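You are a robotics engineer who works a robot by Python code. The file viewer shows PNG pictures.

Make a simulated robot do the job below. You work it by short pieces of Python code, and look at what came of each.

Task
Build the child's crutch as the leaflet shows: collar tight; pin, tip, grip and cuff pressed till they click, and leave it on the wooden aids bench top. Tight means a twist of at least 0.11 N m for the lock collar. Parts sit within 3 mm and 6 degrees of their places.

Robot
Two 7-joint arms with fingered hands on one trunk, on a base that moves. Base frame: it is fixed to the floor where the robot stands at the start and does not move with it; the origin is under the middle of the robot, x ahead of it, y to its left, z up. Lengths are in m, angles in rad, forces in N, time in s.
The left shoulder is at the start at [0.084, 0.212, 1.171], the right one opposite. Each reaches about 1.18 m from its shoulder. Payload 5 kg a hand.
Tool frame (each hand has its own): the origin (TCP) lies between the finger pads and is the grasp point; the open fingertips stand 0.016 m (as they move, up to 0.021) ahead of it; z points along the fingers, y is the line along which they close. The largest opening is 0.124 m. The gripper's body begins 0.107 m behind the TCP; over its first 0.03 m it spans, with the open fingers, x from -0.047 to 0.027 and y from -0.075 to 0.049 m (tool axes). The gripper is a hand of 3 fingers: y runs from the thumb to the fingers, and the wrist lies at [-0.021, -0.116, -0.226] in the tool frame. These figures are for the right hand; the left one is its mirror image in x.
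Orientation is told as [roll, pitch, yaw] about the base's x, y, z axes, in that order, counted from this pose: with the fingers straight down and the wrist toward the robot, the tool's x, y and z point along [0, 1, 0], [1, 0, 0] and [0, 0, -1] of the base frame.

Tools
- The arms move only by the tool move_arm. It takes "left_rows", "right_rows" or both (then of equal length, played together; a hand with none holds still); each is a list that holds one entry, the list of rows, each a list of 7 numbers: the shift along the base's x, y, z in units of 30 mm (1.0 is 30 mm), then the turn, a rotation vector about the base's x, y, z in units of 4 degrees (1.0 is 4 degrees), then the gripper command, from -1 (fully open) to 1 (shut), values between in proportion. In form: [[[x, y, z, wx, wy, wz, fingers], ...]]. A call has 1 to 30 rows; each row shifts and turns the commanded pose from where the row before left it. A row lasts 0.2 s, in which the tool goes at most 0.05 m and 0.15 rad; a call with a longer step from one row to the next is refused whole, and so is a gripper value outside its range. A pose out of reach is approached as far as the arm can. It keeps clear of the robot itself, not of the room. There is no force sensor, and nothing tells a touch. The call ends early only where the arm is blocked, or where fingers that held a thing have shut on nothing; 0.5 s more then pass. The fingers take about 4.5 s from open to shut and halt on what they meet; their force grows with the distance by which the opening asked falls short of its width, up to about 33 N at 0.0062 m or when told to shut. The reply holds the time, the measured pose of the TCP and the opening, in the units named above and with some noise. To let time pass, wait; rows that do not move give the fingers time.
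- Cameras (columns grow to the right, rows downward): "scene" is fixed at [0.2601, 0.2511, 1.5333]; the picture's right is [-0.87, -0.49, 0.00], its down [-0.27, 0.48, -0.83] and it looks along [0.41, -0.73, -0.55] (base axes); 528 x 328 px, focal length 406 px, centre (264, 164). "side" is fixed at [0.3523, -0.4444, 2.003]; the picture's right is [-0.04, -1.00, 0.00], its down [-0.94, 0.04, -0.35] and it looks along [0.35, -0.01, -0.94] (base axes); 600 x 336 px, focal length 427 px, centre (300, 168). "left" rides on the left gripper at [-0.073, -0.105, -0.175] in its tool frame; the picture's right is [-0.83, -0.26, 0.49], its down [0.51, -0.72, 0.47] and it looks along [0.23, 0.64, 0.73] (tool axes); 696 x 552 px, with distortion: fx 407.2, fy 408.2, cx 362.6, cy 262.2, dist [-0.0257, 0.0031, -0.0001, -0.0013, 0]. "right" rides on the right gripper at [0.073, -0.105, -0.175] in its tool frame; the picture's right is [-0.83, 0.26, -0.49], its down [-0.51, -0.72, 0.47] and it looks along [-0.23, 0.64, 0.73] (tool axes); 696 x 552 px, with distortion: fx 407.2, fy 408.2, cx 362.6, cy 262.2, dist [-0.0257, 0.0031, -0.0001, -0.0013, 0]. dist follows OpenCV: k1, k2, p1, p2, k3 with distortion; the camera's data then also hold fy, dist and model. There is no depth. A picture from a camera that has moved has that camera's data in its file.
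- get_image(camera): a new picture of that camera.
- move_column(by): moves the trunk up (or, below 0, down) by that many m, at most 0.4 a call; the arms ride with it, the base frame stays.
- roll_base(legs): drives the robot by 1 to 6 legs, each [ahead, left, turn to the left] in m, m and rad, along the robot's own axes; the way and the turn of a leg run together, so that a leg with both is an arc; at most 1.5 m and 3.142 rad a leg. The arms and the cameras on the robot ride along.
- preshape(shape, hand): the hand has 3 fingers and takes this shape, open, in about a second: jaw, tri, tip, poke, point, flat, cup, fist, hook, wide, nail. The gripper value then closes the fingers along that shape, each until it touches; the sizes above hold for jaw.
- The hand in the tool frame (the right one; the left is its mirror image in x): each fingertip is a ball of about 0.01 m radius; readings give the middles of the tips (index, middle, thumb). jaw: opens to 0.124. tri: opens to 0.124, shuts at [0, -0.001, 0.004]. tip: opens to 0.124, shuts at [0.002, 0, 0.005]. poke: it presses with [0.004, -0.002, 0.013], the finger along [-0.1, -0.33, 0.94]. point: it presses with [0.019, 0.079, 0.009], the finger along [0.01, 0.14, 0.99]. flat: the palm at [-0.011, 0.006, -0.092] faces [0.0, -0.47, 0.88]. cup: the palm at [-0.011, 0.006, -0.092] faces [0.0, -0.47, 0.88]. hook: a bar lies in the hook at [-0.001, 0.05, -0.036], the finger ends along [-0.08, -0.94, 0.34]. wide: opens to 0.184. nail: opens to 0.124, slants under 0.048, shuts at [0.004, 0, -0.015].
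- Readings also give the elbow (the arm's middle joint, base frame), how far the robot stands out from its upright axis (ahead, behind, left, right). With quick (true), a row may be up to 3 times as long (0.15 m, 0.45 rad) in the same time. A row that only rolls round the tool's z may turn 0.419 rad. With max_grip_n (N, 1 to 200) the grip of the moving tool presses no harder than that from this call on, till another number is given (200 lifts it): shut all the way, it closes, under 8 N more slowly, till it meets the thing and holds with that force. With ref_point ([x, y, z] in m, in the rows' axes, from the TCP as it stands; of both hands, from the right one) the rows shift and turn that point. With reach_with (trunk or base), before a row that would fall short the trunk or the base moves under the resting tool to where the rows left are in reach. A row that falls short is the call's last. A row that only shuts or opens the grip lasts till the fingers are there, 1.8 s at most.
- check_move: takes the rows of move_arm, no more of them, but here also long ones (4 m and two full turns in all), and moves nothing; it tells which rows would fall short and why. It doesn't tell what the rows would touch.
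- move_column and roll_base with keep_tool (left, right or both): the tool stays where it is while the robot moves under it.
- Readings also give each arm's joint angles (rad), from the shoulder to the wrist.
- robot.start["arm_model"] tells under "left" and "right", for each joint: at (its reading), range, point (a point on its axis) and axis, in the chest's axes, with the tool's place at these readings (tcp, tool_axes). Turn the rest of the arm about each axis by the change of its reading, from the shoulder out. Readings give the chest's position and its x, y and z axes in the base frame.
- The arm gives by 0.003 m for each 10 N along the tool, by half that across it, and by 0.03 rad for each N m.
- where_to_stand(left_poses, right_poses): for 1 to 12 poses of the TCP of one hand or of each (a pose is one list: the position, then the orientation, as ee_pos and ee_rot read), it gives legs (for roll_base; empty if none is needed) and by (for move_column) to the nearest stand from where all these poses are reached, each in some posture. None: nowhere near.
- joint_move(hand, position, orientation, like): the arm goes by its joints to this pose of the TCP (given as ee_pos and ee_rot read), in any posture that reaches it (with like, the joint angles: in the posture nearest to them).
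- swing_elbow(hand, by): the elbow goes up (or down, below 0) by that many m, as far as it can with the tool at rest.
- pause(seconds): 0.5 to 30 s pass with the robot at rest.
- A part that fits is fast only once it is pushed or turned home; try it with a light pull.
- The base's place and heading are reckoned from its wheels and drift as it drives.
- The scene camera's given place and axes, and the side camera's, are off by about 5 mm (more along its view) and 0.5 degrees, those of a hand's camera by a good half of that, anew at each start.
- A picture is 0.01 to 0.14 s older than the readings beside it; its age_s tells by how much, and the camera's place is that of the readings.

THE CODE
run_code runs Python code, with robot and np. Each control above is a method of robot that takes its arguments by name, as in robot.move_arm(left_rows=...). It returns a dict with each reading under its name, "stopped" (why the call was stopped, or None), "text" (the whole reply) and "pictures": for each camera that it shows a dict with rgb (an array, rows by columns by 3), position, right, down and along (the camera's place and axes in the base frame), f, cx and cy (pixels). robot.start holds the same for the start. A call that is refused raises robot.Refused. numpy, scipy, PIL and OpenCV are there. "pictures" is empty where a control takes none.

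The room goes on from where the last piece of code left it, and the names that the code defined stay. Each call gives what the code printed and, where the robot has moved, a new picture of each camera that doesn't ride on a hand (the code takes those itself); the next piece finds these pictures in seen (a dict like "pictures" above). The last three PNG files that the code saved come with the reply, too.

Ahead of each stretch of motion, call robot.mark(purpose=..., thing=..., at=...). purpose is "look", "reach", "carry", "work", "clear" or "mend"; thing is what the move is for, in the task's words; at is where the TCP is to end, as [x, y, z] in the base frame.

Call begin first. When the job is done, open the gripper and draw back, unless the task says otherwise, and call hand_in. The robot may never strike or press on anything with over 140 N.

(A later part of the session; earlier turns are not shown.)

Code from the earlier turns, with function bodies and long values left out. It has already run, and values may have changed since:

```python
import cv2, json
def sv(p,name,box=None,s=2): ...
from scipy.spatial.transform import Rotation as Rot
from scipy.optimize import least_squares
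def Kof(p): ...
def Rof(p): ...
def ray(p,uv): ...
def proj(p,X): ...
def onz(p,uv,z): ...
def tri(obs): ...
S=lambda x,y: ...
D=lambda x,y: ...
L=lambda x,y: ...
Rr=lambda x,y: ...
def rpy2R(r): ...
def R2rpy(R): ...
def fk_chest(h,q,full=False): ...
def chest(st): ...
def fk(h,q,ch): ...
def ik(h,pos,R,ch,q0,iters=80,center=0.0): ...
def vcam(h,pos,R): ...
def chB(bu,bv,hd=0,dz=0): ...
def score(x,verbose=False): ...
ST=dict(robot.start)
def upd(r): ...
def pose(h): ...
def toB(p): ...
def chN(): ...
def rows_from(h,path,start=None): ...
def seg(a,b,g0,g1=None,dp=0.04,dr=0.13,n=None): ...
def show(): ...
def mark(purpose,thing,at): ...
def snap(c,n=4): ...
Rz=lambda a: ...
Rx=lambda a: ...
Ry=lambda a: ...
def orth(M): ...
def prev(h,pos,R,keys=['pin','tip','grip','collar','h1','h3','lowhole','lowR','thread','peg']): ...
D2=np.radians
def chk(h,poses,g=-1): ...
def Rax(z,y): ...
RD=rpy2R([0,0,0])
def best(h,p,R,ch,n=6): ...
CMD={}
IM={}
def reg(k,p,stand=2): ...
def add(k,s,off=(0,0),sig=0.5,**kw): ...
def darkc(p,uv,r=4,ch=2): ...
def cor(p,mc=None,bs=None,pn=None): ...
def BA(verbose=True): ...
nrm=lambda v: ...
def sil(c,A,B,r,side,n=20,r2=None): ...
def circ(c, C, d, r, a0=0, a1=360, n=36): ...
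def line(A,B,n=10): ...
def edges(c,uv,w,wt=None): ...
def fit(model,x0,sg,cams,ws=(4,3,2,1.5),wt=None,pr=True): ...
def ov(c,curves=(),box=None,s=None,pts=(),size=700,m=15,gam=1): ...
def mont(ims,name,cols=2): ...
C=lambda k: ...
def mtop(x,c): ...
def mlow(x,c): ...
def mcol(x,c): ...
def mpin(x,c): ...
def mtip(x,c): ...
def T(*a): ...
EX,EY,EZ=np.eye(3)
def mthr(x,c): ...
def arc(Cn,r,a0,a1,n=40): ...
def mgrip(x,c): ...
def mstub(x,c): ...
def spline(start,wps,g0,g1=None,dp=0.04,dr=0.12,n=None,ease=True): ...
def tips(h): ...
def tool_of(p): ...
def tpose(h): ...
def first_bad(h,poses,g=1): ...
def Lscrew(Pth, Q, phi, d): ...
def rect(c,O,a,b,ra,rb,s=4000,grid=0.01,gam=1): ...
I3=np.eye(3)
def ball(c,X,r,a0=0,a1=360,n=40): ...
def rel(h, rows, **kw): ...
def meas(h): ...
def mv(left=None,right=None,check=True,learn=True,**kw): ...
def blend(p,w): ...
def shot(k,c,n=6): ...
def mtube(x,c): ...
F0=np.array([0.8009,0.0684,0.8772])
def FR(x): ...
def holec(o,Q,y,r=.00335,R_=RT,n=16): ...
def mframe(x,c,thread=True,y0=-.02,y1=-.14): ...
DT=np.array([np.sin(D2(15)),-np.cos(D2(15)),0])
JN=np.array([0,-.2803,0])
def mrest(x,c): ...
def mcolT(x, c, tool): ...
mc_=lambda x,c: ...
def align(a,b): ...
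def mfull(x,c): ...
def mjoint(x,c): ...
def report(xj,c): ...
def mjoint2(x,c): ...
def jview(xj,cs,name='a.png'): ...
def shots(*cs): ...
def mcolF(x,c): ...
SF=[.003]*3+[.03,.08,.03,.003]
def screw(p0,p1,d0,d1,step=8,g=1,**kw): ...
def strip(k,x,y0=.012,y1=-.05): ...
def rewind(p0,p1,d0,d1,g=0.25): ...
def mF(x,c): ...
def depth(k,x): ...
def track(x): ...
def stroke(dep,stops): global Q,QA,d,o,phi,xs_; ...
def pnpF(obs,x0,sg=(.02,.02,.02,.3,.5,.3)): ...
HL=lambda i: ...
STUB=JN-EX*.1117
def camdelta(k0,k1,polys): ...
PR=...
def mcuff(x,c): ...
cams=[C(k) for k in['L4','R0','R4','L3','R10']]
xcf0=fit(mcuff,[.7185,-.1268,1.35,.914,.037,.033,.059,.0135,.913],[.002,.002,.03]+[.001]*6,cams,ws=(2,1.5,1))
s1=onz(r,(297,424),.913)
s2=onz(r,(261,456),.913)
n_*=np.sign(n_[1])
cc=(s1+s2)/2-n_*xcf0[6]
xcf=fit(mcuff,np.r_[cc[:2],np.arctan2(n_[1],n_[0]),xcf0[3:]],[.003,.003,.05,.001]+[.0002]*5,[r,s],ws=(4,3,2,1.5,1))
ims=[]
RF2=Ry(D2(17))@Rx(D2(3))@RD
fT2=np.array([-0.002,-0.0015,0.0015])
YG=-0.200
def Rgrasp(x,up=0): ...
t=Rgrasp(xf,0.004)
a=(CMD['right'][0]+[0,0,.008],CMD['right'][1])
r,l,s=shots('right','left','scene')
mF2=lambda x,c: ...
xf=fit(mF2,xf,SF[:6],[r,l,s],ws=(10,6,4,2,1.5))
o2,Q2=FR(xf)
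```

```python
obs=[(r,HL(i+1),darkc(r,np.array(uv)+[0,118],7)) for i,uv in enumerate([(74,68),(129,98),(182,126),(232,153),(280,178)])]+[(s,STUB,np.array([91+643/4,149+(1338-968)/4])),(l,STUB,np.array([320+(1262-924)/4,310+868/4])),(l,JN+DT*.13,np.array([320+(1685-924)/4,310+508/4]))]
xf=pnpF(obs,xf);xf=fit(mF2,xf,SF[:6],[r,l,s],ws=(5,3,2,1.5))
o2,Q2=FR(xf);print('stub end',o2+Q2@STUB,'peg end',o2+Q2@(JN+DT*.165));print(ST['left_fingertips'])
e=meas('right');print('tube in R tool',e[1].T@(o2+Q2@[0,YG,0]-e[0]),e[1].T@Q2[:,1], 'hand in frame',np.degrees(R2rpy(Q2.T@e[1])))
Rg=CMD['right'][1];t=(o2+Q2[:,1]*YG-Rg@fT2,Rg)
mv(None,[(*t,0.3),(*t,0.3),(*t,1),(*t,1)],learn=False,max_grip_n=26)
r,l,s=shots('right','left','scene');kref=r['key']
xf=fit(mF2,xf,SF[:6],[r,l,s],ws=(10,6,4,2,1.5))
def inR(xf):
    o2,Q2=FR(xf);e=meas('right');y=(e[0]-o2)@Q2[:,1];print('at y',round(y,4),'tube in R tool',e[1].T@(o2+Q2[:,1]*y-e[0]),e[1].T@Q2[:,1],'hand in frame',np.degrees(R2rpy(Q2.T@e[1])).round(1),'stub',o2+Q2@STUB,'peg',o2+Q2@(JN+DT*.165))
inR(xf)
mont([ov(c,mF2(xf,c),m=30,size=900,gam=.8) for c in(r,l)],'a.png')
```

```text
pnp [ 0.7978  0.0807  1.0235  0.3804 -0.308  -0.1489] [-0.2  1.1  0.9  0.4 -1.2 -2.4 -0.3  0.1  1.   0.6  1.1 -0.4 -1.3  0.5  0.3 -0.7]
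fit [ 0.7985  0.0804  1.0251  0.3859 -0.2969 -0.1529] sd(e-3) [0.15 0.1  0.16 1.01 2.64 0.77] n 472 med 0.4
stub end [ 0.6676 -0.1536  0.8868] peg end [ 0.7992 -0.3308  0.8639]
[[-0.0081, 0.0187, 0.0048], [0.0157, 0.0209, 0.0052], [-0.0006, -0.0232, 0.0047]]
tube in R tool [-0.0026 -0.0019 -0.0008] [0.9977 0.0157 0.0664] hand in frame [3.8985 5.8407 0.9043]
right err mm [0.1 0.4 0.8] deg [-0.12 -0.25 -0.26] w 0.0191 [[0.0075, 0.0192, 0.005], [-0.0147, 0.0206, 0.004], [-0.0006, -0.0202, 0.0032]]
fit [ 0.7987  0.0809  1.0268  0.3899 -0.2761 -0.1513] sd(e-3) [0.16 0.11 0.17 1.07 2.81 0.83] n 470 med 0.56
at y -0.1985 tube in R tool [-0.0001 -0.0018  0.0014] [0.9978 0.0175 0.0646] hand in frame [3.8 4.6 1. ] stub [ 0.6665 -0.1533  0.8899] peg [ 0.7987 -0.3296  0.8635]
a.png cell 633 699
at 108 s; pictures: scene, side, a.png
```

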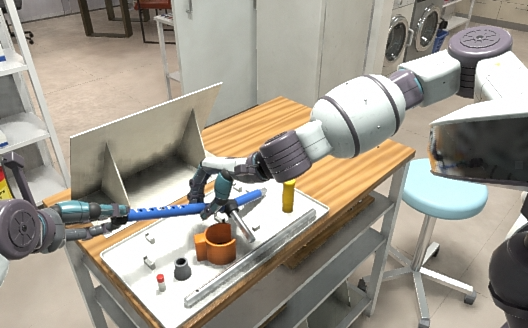

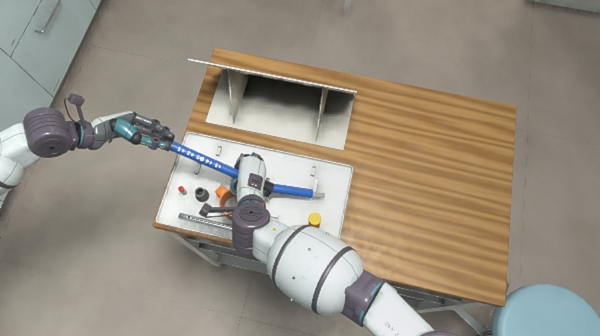

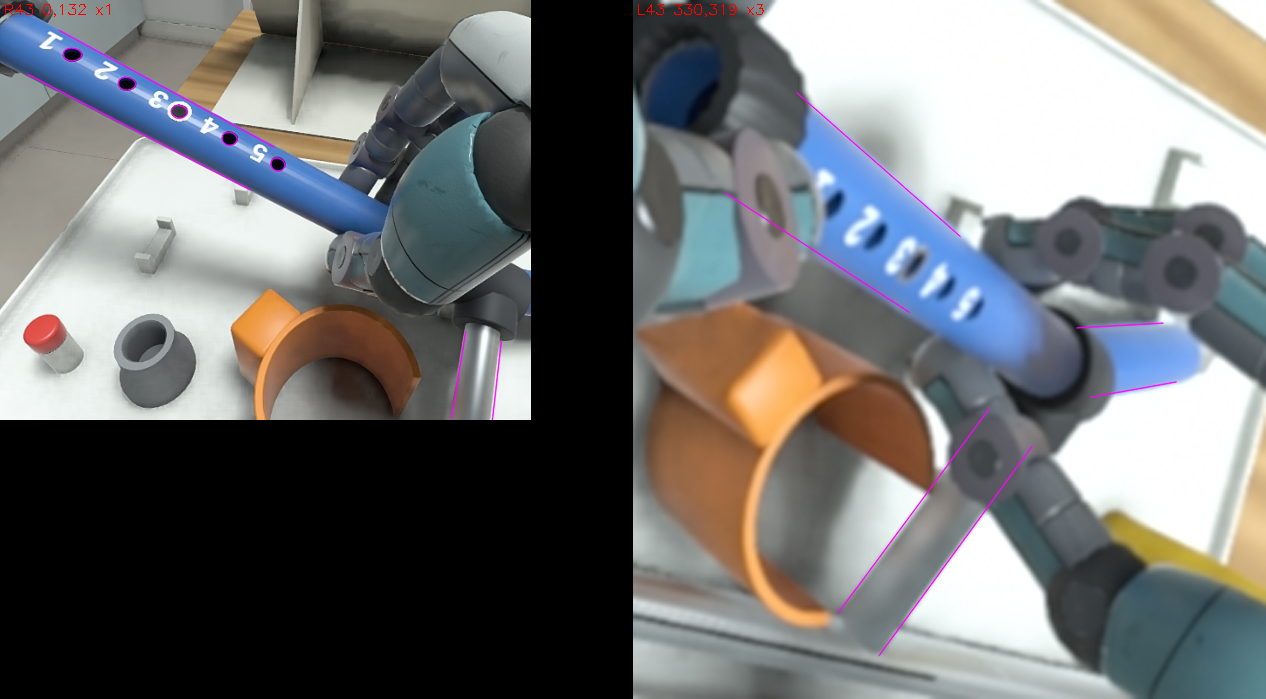

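```python
mark('work','lock collar',CMD['left'][0])
PR2=[([(20,5),(200,5),(180,150),(60,110)],0),([(10,230),(90,265),(5,350)],0),([(265,140),(340,150),(330,255),(385,265),(350,290),(205,235)],.852),([(5,440),(130,285),(230,350),(225,545),(5,545)],.868)]
def twist(deg):
    o2,Q2=FR(xf);a=-Q2[:,1];p,R=CMD['left'];pth=[]
    for t in(.5,1):
        M=Rot.from_rotvec(a*D2(deg*t)).as_matrix();pth.append((o2+M@(p-o2),M@R,1))
    mv(pth,learn=False)
def gauge():
    global xf,r,l,s
    r,l,s=shots('right','left','scene');xf=fit(mF2,xf,SF[:6],[r,l,s],ws=(10,6,4,2,1.5));inR(xf)
    dlt=camdelta(kref,r['key'],PR2);tq=-(dlt[0][3:]@FR(xf)[1][:,1])/30;print(dlt,'twist N m',tq);return tq
print(camdelta(kref,'R42',PR2))
twist(6);tq=gauge()
if tq<.15: twist(4);tq=gauge()
mont([ov(c,mF2(xf,c),m=30,size=900,gam=.8) for c in(r,l)],'a.png')
```

```text
(array([ 1.39,  1.35, -1.3 ,  0.18,  0.86,  2.22]), np.float32(1.5))
left err mm [2.5 0.6 1.8] deg [-0.17  0.26  0.01] w 0.0229 [[-0.0088, 0.0188, 0.0049], [0.0166, 0.0194, 0.0042], [-0.0022, -0.0225, 0.0042]]
fit [ 0.7997  0.0808  1.0269  0.393  -0.3025 -0.1599] sd(e-3) [0.17 0.11 0.18 1.12 2.82 0.84] n 485 med 0.56
at y -0.1986 tube in R tool [-0.0001 -0.0016  0.0023] [0.998  0.02   0.0594] hand in frame [3.5 6.  1.2] stub [ 0.6679 -0.1513  0.8862] peg [ 0.7984 -0.3292  0.8625]
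(array([ 0.15, -0.08, -0.19,  0.32, -1.71, -0.99]), np.float32(0.95)) twist N m 0.06414466535307013
left err mm [2.2 2.  0.4] deg [-0.04  0.39  0.07] w 0.0232 [[-0.0074, 0.0196, 0.0046], [0.0166, 0.0194, 0.0042], [-0.0024, -0.0228, 0.0029]]
fit [ 0.7981  0.0812  1.0275  0.3939 -0.3527 -0.1676] sd(e-3) [0.17 0.11 0.18 1.1  2.73 0.73] n 485 med 0.44
at y -0.1984 tube in R tool [-0.0001 -0.0016  0.0021] [0.9983 0.0183 0.055 ] hand in frame [3.3 8.8 1.1] stub [ 0.6691 -0.1487  0.8807] peg [ 0.7975 -0.3289  0.8633]
(array([-0.12,  0.54, -0.51,  0.14, -2.43, -0.93]), np.float32(0.89)) twist N m 0.08582788218038015
a.png cell 618 690
at 110 s; pictures: scene, side, a.png
```

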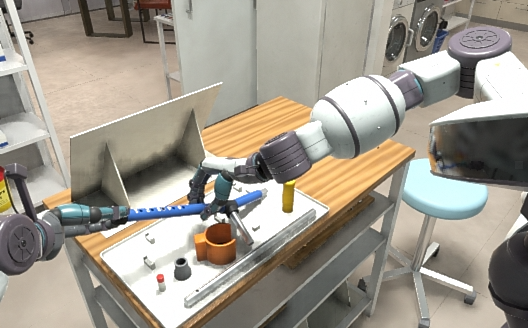

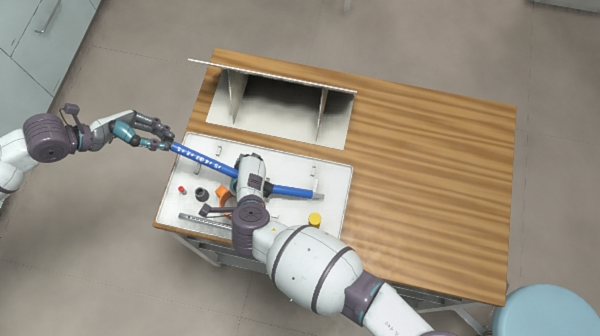

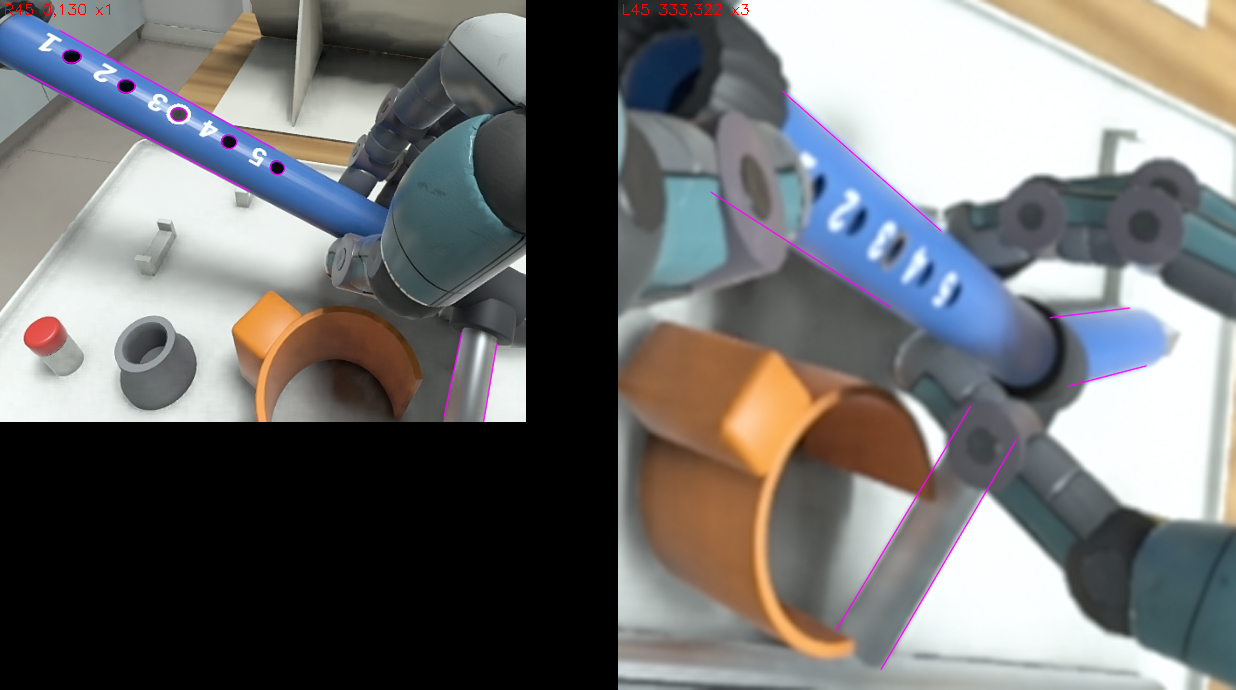

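```python
twist(7);tq=gauge()
if tq<.17: twist(7);tq=gauge()
print(ST['right_fingertips'])
mont([ov(c,mF2(xf,c),m=30,size=900,gam=.8) for c in(r,l)],'a.png')
```

```text
left err mm [2.5 1.3 1.8] deg [-0.03 -0.03  0.08] w 0.0232 [[-0.0074, 0.0196, 0.0046], [0.0143, 0.0206, 0.0054], [-0.0005, -0.0225, 0.0029]]
fit [ 0.7992  0.0811  1.0266  0.3396 -0.5456 -0.204 ] sd(e-3) [0.17 0.11 0.19 1.2  2.75 0.61] n 491 med 0.45
at y -0.1985 tube in R tool [ 0.0004 -0.0007 -0.0047] [0.9956 0.0175 0.0918] hand in frame [ 5.6 20.3  1.1] stub [ 0.6778 -0.1469  0.8707] peg [ 0.7911 -0.3372  0.8849]
(array([-0.03,  0.32, -0.87, -0.34, -0.62, -0.57]), np.float32(1.17)) twist N m 0.027228188876937905
left err mm [3.3 1.6 1.3] deg [0.   0.5  0.15] w 0.0237 [[-0.0095, 0.0192, 0.0036], [0.0143, 0.0206, 0.0054], [-0.0005, -0.0225, 0.0029]]
fit [ 0.7994  0.0814  1.0267  0.3203 -0.6499 -0.2161] sd(e-3) [0.19 0.11 0.2  1.33 2.7  0.6 ] n 489 med 0.45
at y -0.1984 tube in R tool [ 0.0007  0.0002 -0.0065] [0.9947 0.0133 0.1023] hand in frame [ 6.2 26.1  0.8] stub [ 0.6856 -0.146   0.8642] peg [ 0.79   -0.3396  0.8932]
(array([ 0.3 ,  0.42, -0.62, -0.59, -3.22, -0.68]), np.float32(1.27)) twist N m 0.10970602923970982
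[[0.0067, 0.0175, 0.0045], [-0.0152, 0.0175, 0.0043], [0.0002, -0.0166, 0.0035]]
a.png cell 663 693
at 112 s; pictures: scene, side, a.png
```

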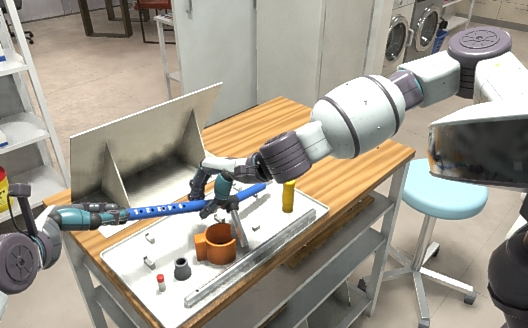

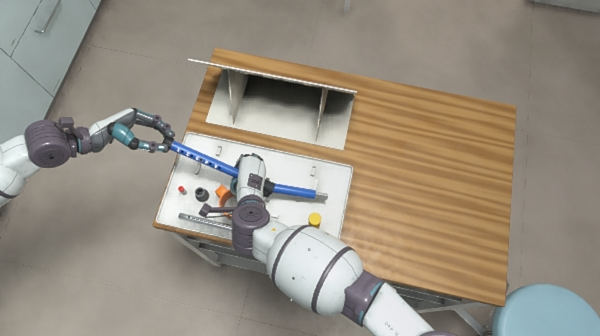

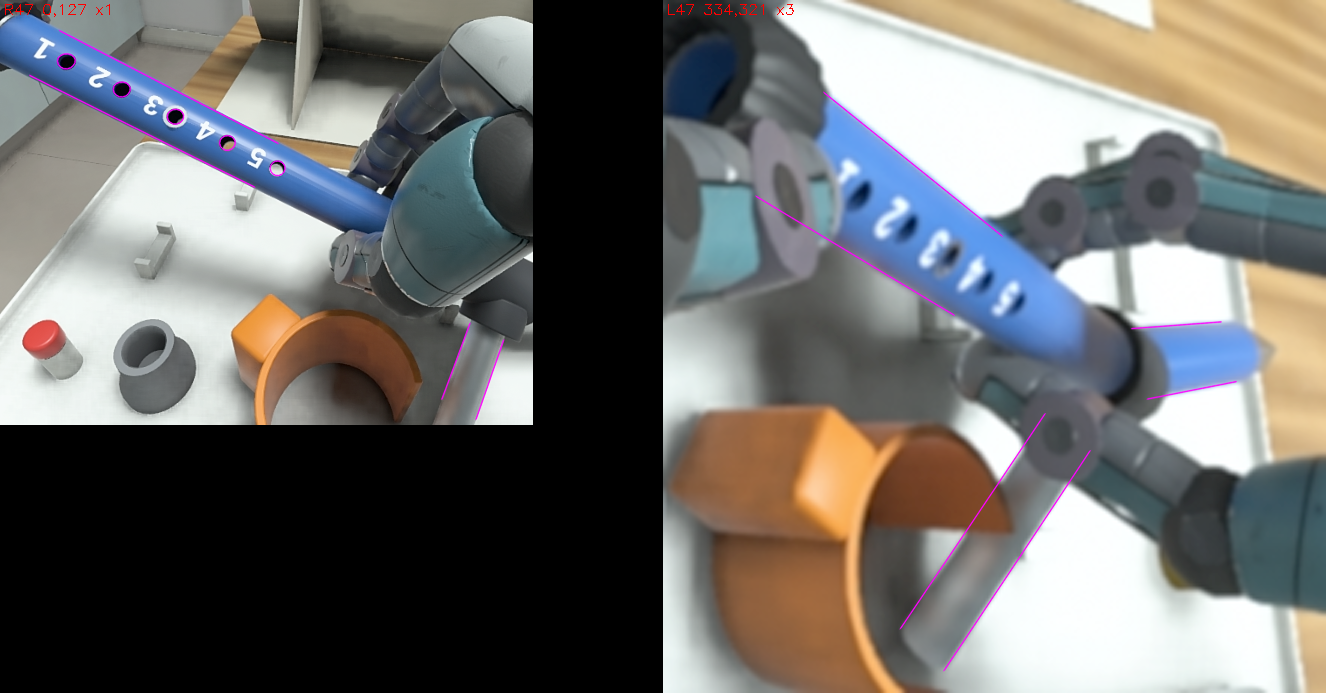

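```python
def relang():
    o2,Q2=FR(xf);y=Q2.T@meas('left')[1][:,1];return np.degrees(np.arctan2(y[2],y[0]))
print('rel',relang())
twist(10);tq=gauge();print('rel',relang())
print(ST['right_fingertips'])
mont([ov(c,mF2(xf,c),m=30,size=900,gam=.8) for c in(r,l)],'a.png')
```

```text
rel -59.76310457237427
left err mm [2.6 1.6 1.9] deg [-0.3   0.49  0.06] w 0.0229 [[-0.0082, 0.0185, 0.0042], [0.0143, 0.0206, 0.0054], [0.0008, -0.0226, 0.0026]]
fit [ 0.7986  0.0809  1.0257  0.2039 -0.881  -0.2152] sd(e-3) [0.2  0.1  0.2  1.67 3.34 0.61] n 463 med 0.44
at y -0.1968 tube in R tool [ 0.005   0.0028 -0.0248] [ 0.9802 -0.0053  0.1982] hand in frame [11.2 39.8 -0.4] stub [ 0.701  -0.1578  0.8691] peg [ 0.7801 -0.3523  0.9412]
(array([ 0.12,  0.51, -0.77,  0.59,  1.08, -1.98]), np.float32(2.22)) twist N m -0.019114671673116923
rel -62.99866053873354
[[0.0084, 0.0095, 0.0017], [-0.0156, 0.0068, 0.0012], [-0.0001, -0.0065, -0.0001]]
a.png cell 738 696
at 112 s; pictures: scene, side, a.png
```

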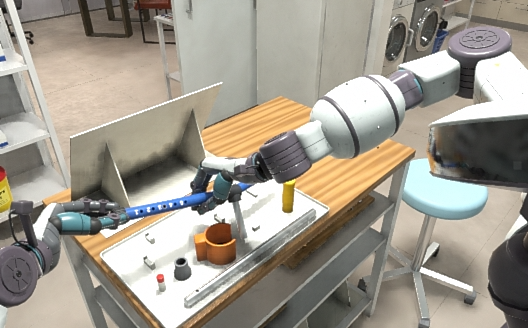

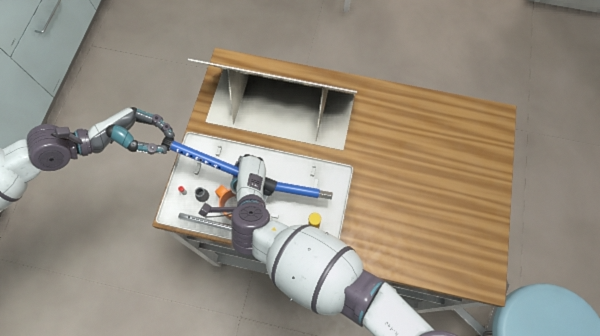

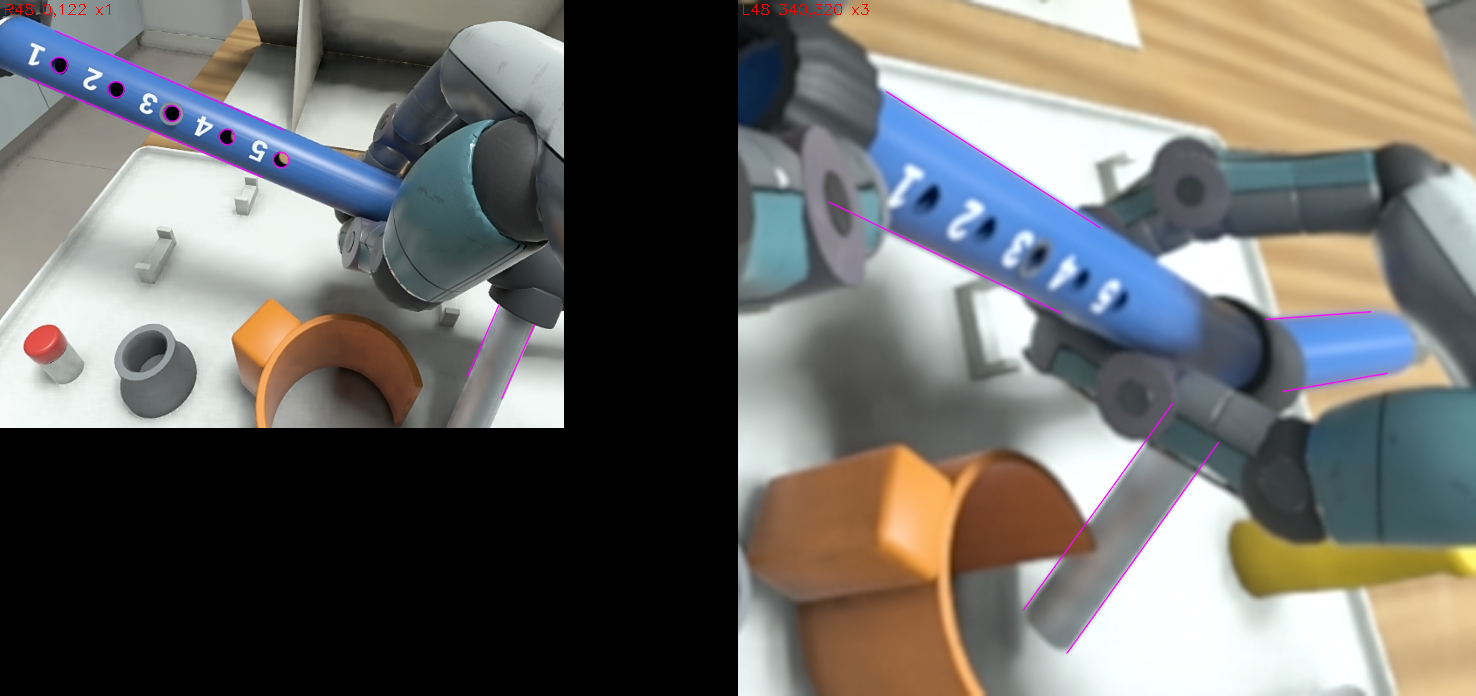

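```python
o2,Q2=FR(xf)
Qp=Rx(D2(3.3))@Q2@Ry(D2(4));print(o2+Qp@STUB,o2+Qp@[0,YG,0])
RF2=Ry(D2(14))@Rx(D2(2))@RD;fT2=np.array([-0.002,-0.001,0.0035])
t=Rgrasp(np.r_[o2,Rot.from_matrix(Qp).as_rotvec()]);print(t[0],np.degrees(R2rpy(t[1])),CMD['right'][0])
mark('mend','upper tube (frame)',t[0])
a=CMD['right']
mv(None,[(*a,0.75),(*a,0.55),(*a,0.3)]+spline(a,[t],0.3,n=6))
r,l,s=shots('right','left','scene')
xf=fit(mF2,np.r_[o2,Rot.from_matrix(Qp).as_rotvec()],SF[:6],[r,l,s],ws=(14,10,6,4,2,1.5));inR(xf);print('rel',relang(),ST['left_fingertips'])
mont([ov(c,mF2(xf,c),m=30,size=650,gam=.8) for c in(r,l,s)],'a.png',3)
```

```text
[ 0.6951 -0.1495  0.8606] [ 0.7782 -0.1075  0.9619]
[ 0.7773 -0.1068  0.9659] [ 23.5541 -29.8273 -17.2925] [ 0.7817 -0.1018  0.9493]
right err mm [-0.6  0.5 -0.3] deg [-0.11  0.16 -0.08] w 0.0432 [[0.0089, 0.0292, 0.0054], [-0.0154, 0.0307, 0.0053], [-0.0001, -0.0323, 0.0031]]
fit [ 0.7998  0.0815  1.0246  0.2698 -0.8301 -0.2047] sd(e-3) [0.22 0.08 0.14 1.33 3.67 0.68] n 452 med 0.41
at y -0.1979 tube in R tool [-0.      0.0054  0.0074] [ 0.9994 -0.0273  0.0206] hand in frame [ 0.8 15.2 -1.6] stub [ 0.7056 -0.1522  0.8586] peg [ 0.7955 -0.3467  0.9161]
rel -60.01357793357117 [[-0.0082, 0.0185, 0.0042], [0.0158, 0.0193, 0.0049], [-0.0001, -0.0228, 0.0027]]
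a.png cell 585 464
at 116 s; pictures: scene, side, a.png
```

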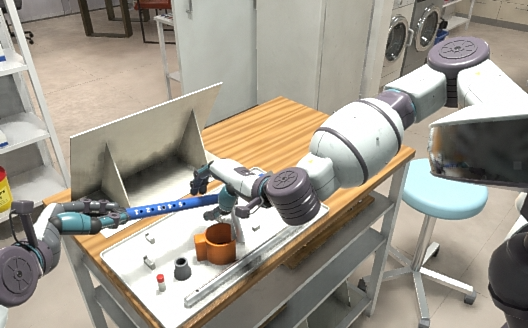

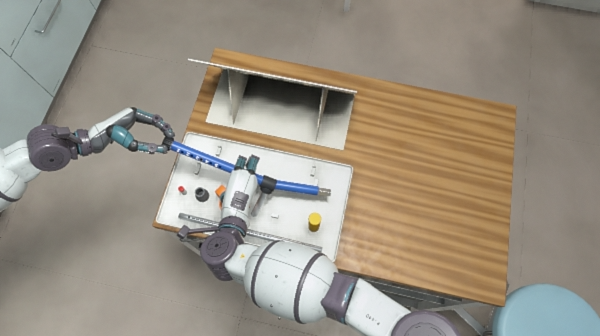

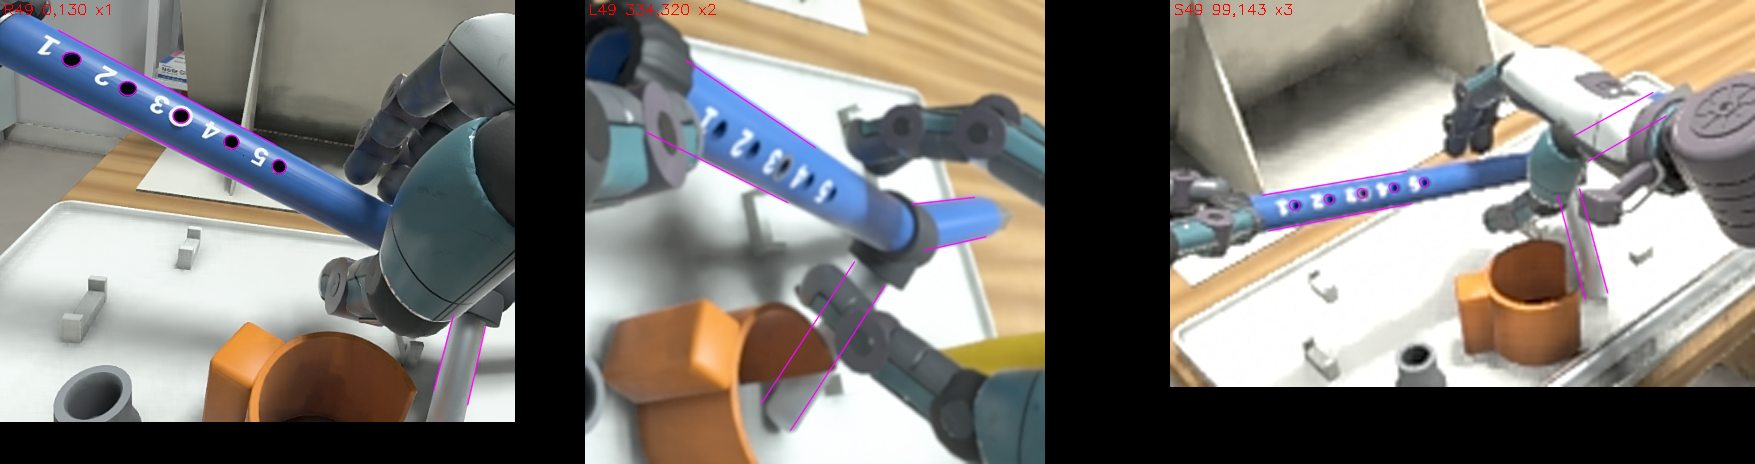

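```python
t=Rgrasp(xf)
mv(None,spline(CMD['right'],[t],0.3,n=2)+[(*t,1),(*t,1)],learn=False,max_grip_n=22)
r,l,s=shots('right','left','scene');xf=fit(mF2,xf,SF[:6],[r,l,s],ws=(8,6,4,2,1.5));inR(xf);print('rel',relang());kref=r['key'];klref=l['key']
PR2=[([(20,5),(330,5),(330,140),(200,190),(60,120)],0),([(205,280),(300,300),(290,330),(130,325)],.852),([(5,380),(70,325),(300,360),(300,430),(200,470),(190,545),(5,545)],.862)]
def lever(gam,tw,n=4):
    o2,Q2=FR(xf);c0=o2-Q2[:,1]*.004;ax=nrm(c0-(o2+Q2@STUB-EZ*.005));lp=[];rp=[]
    for t in np.arange(1,n+1)/n:
        M=Rot.from_rotvec(ax*D2(gam*t)).as_matrix();p,R=CMD['right'];rp.append((c0+M@(p-c0),M@R,1))
        a=M@Q2[:,1];M2=Rot.from_rotvec(-a*D2(tw*t)).as_matrix()@(align(Q2[:,1],a) if gam else I3);p,R=CMD['left'];lp.append((c0+M2@(p-c0),M2@R,1))
    print('R shift',rp[-1][0]-CMD['right'][0]);mv(lp,rp,learn=False)
    return np.r_[o2,Rot.from_matrix(M@Q2).as_rotvec()]
mark('work','lock collar',CMD['left'][0])
xf=lever(9,4);gauge();print('rel',relang())
mont([ov(c,mF2(xf,c),m=30,size=650,gam=.8) for c in(r,l,s)],'a.png',3);sv(l,'b.png',s=1)
```

```text
right err mm [ 0.1 -1.1  0.3] deg [ 0.03 -0.06 -0.29] w 0.0208 [[0.0086, 0.0182, 0.0052], [-0.0145, 0.0182, 0.0055], [0.0004, -0.0218, 0.0027]]
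fit [ 0.7987  0.0801  1.0255  0.2753 -0.8161 -0.207 ] sd(e-3) [0.22 0.08 0.15 1.37 3.7  0.7 ] n 472 med 0.47
at y -0.198 tube in R tool [-0.0001 -0.0026  0.0031] [0.9996 0.0009 0.0294] hand in frame [ 1.7 13.1  0.1] stub [ 0.7028 -0.1527  0.8591] peg [ 0.7939 -0.3474  0.9142]
rel -59.286443322778545
R shift [ 0.0087  0.0022 -0.0079]
left err mm [2.8 2.3 2.1] deg [-0.16  0.71  0.02] w 0.0221 [[-0.0085, 0.0185, 0.0046], [0.0148, 0.019, 0.004], [-0.0046, -0.0234, 0.0046]]
right err mm [-0.5 -1.   1.7] deg [-0.02 -0.11 -0.1 ] w 0.0208 [[0.0085, 0.0186, 0.0048], [-0.0145, 0.0182, 0.0055], [0.0004, -0.0218, 0.0027]]
fit [ 0.7982  0.0802  1.0265  0.3351 -0.7008 -0.1619] sd(e-3) [0.23 0.1  0.18 1.36 3.2  0.69] n 475 med 0.46
at y -0.1978 tube in R tool [-0.0001 -0.0022  0.0026] [0.9993 0.0025 0.0364] hand in frame [ 2.1 14.3  0.2] stub [ 0.7043 -0.153   0.8596] peg [ 0.8154 -0.3415  0.8963]
(array([-0.04,  0.43,  0.77, -2.3 ,  0.89, -0.24]), np.float32(11.09)) twist N m -0.02226850883278751
rel -48.19228401175283
a.png cell 564 464
at 120 s; pictures: scene, side, a.png, b.png
```

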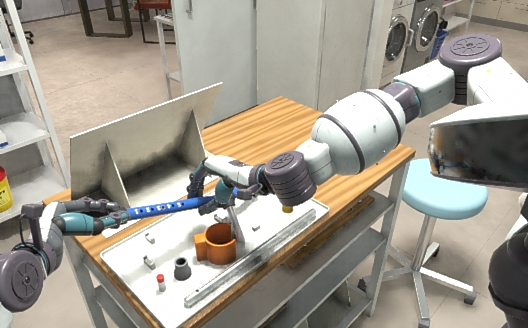

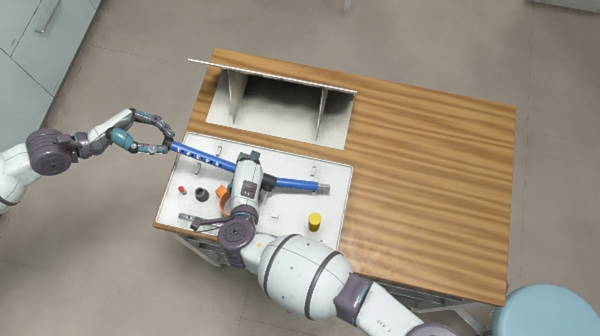

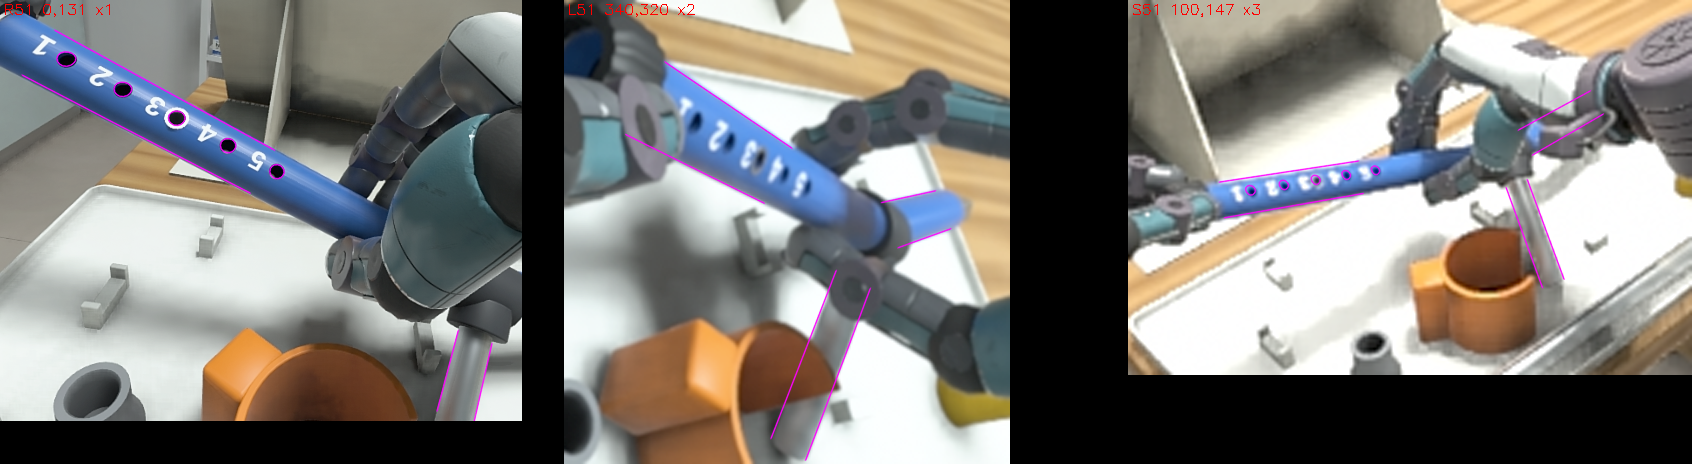

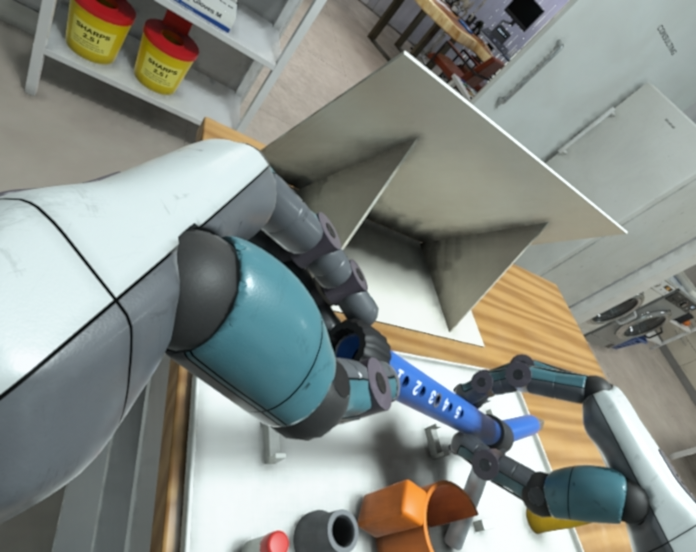

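```python
k0=l['key']
mark('clear','lock collar',CMD['left'][0]-CMD['left'][1][:,2]*.05)
mv([(*CMD['left'],0.15),(*CMD['left'],0.15)],learn=False)
r,l,s=shots('right','left','scene');xf=fit(mF2,xf,SF[:6],[r,l,s],ws=(10,6,4,2,1.5));inR(xf)
PL=[([(20,5),(600,5),(480,80),(405,40),(270,120),(20,110)],0),([(560,270),(690,200),(690,370),(600,360)],0),([(420,300),(520,270),(560,330),(500,350)],.852),([(170,450),(300,450),(420,480),(420,545),(170,545)],.87)]
dlt=camdelta(k0,l['key'],PL);print(dlt,'twist',-(dlt[0][3:]@FR(xf)[1][:,1])/30)
mont([ov(c,mF2(xf,c),m=40,size=650,gam=.8) for c in(r,l,s)],'a.png',3)
```

```text
left err mm [2.6 0.5 0.9] deg [-0.21 -0.06 -0.25] w 0.0511 [[-0.0073, 0.0364, 0.005], [0.0158, 0.0367, 0.0055], [-0.0005, -0.0379, 0.0042]]
fit [ 0.7995  0.0823  1.0309  0.3663 -0.6381 -0.1418] sd(e-3) [0.44 0.18 0.32 2.17 4.26 1.5 ] n 347 med 0.63
at y -0.2014 tube in R tool [-0.      0.0018  0.0043] [ 1.     -0.0019  0.0093] hand in frame [ 0.5 10.7 -0.1] stub [ 0.7057 -0.1505  0.8634] peg [ 0.8259 -0.3353  0.8892]
(array([  0.26,  -0.74,  -0.43,   0.62, -13.04,  -5.14]), np.float32(1.36)) twist 0.4667605718644459
a.png cell 618 498
at 122 s; pictures: scene, side, a.png
```

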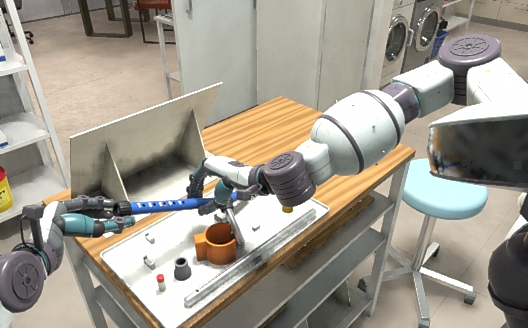

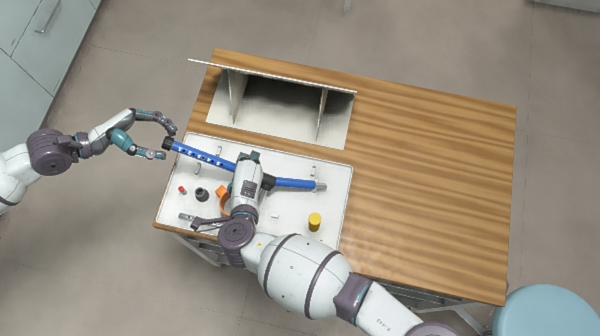

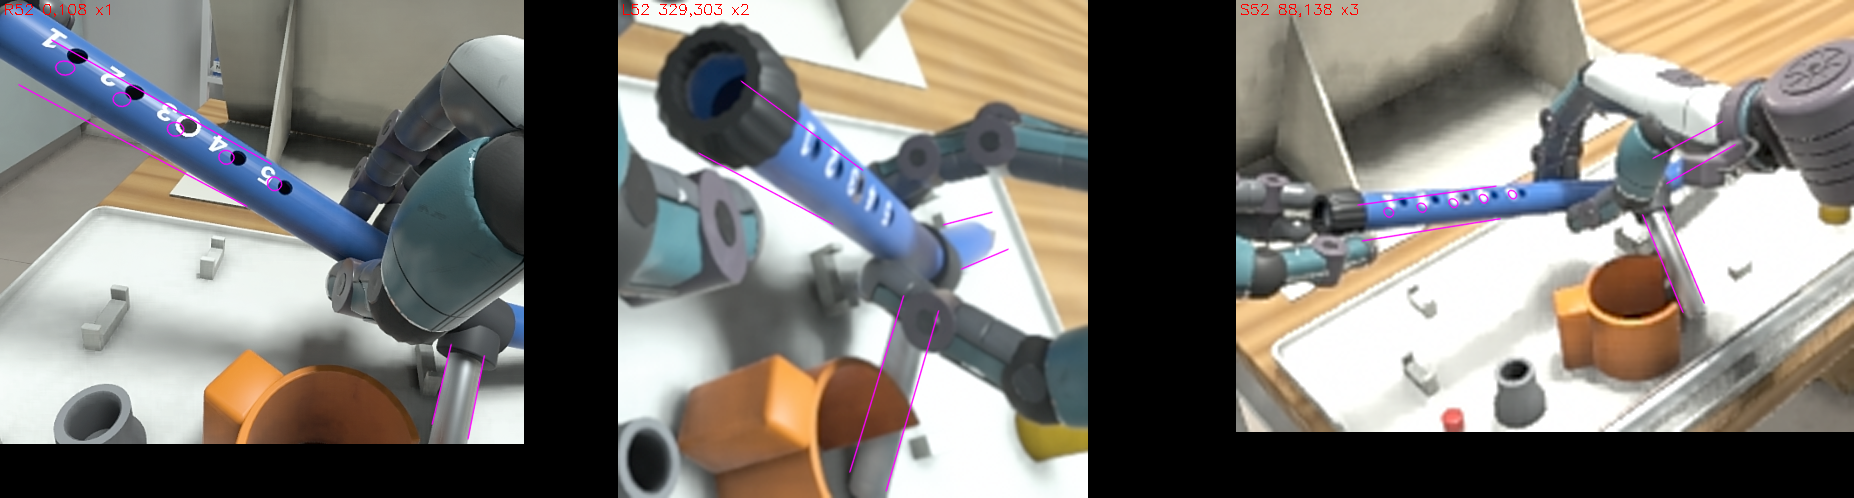

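```python
obs=[(r,HL(i+1),darkc(r,np.array(uv)+[0,108],7)) for i,uv in enumerate([(78,57),(134,93),(188,127),(238,158),(285,187)])]+[(l,STUB,np.array([329+(867-618)/2,303+487/2])),(l,[0,.008,0],np.array([329+(718-618)/2,303+84/2])),(l,JN+DT*.13,np.array([329+(975-618)/2,303+242/2]))]
xf=pnpF(obs,xf);xf=fit(mF2,xf,SF[:6],[r,l,s],ws=(5,3,2,1.5));inR(xf)
def handfor(h,xcur,ot,Qt,ref=None):
    o_,Q_=FR(xcur);p,R=ref or meas(h);M=Qt@Q_.T;return np.array(ot)+M@(p-o_),M@R
def framefor(h,xcur,ref):
    o_,Q_=FR(xcur);p,R=meas(h);M=R@ref[1].T;return np.r_[p+M@(o_-ref[0]),Rot.from_matrix(M@Q_).as_rotvec()]
refR=meas('right');hov=handfor('right',xf,F0+[0,0,.04],I3)
print(hov[0],np.degrees(R2rpy(hov[1])))
a=CMD['right'];mid=seg(a,hov,1,n=4)[0];mid=(a[0]+[0.002,0,.018],mid[1])
rp=[(*a,1)]*3+spline(a,[mid,hov],1,dr=.07,dp=.015)
for p,R,g in rp:
    M=R@refR[1].T;o_,Q_=FR(xf);f=lambda v:p+M@(o_+Q_@v-refR[0]);print(f(np.zeros(3)),f(STUB),f(JN+DT*.165))
b=CMD['left'];lw=(np.array([.80,.19,1.05]),Rx(D2(-12))@Rz(D2(-70))@RD)
lp=spline(b,[(b[0]-b[1][:,2]*.055,b[1]),lw],0.15,0.35,dp=.022)
print(len(lp),len(rp))
```

```text
pnp [ 0.7925  0.0721  1.0418  0.4472 -0.6068 -0.1389] [ 1.4 -0.  -5.6 -1.2  1.2 -0.9  2.6  1.   3.   0.4 -2.1  2.8 -1.7 -0.4 -0.4 -2.5]
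fit [ 0.7933  0.073   1.0423  0.4504 -0.5787 -0.1415] sd(e-3) [0.25 0.11 0.16 1.21 2.99 0.85] n 478 med 0.44
at y -0.1972 tube in R tool [ 0.0003 -0.0021  0.0042] [ 0.9975  0.022  -0.0678] hand in frame [-3.7  7.3  1.3] stub [ 0.6993 -0.1492  0.8611] peg [ 0.8268 -0.3307  0.8661]
[ 0.8035 -0.1288  0.9211] [-3.7277  7.3176  1.2725]
[0.7935 0.0735 1.042 ] [ 0.6996 -0.1487  0.8608] [ 0.8272 -0.3302  0.866 ]
[0.7935 0.0735 1.042 ] [ 0.6996 -0.1487  0.8608] [ 0.8272 -0.3302  0.866 ]
[0.7935 0.0735 1.042 ] [ 0.6996 -0.1487  0.8608] [ 0.8272 -0.3302  0.866 ]
[0.7952 0.0757 1.0435] [ 0.6972 -0.152   0.8714] [ 0.8265 -0.3323  0.877 ]
[0.7968 0.0779 1.0441] [ 0.6949 -0.1554  0.8822] [ 0.8259 -0.3344  0.8881]
[0.7985 0.0802 1.0427] [ 0.6925 -0.1591  0.8925] [ 0.8256 -0.3365  0.8987]
[0.8001 0.0825 1.0372] [ 0.6902 -0.163   0.9006] [ 0.8256 -0.3388  0.9069]
[0.8015 0.0843 1.0288] [ 0.6882 -0.1678  0.9077] [ 0.826  -0.3416  0.914 ]
[0.8027 0.085  1.0185] [ 0.6866 -0.1733  0.9145] [ 0.827  -0.345   0.9205]
[0.8034 0.0846 1.0064] [ 0.6855 -0.1795  0.9201] [ 0.8286 -0.349   0.9256]
[0.8036 0.083  0.9925] [ 0.6851 -0.1858  0.9239] [ 0.8307 -0.3532  0.9287]
[0.8035 0.0807 0.9776] [ 0.6853 -0.192   0.9257] [ 0.8332 -0.3574  0.9296]
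[0.8031 0.0778 0.9623] [ 0.6859 -0.1978  0.9256] [ 0.8358 -0.3614  0.9286]
[0.8025 0.0748 0.9472] [ 0.6868 -0.2029  0.924 ] [ 0.8384 -0.365   0.9259]
[0.8017 0.0716 0.9323] [ 0.6879 -0.2076  0.9211] [ 0.841  -0.3682  0.9221]
[0.8009 0.0684 0.9172] [ 0.6892 -0.2119  0.9172] [ 0.8436 -0.3713  0.9172]
19 16
at 122 s; pictures: none, as the robot has not moved
```

```python
hov=handfor('right',xf,F0+[0,0,.033],Rx(D2(3)))
mid=seg(a,hov,1,n=4)[0];mid=(a[0]+[0.002,-.002,.004],mid[1])
rp=[(*a,1)]*3+spline(a,[mid,hov],1,dr=.06,dp=.015)
mark('carry','upper tube (frame)',hov[0]-[0,0,.022])
mv(lp,rp,max_grip_n=26)
r,l,s=shots('right','left','scene')
xf=fit(mF2,framefor('right',xf,refR),SF[:6],[r,l,s],ws=(14,10,6,4,2,1.5));inR(xf)
mont([ov(c,mF2(xf,c),m=40,size=950,gam=.8) for c in(r,l,s)],'a.png',2)
```

```text
left err mm [1.9 1.  1.7] deg [-0.    0.21 -0.06] w 0.0406 [[-0.0092, 0.0299, 0.0054], [0.0163, 0.0295, 0.0057], [0.0003, -0.0307, 0.0036]]
right err mm [ 0.8 -0.4  0.4] deg [0.3  0.01 0.12] w 0.0195 [[0.0085, 0.0186, 0.0048], [-0.0158, 0.018, 0.0048], [0.0004, -0.0216, 0.0033]]
fit [0.8028 0.067  0.9245 0.1297 0.0547 0.0044] sd(e-3) [0.13 0.07 0.21 1.32 3.86 0.98] n 559 med 0.52
at y -0.1971 tube in R tool [ 0.0007 -0.0007  0.0052] [ 0.9902  0.014  -0.1393] hand in frame [-7.9  4.3  0.8] stub [ 0.6915 -0.2118  0.8943] peg [ 0.8458 -0.3687  0.8653]
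a.png cell 816 944
at 126 s; pictures: scene, side, a.png
```

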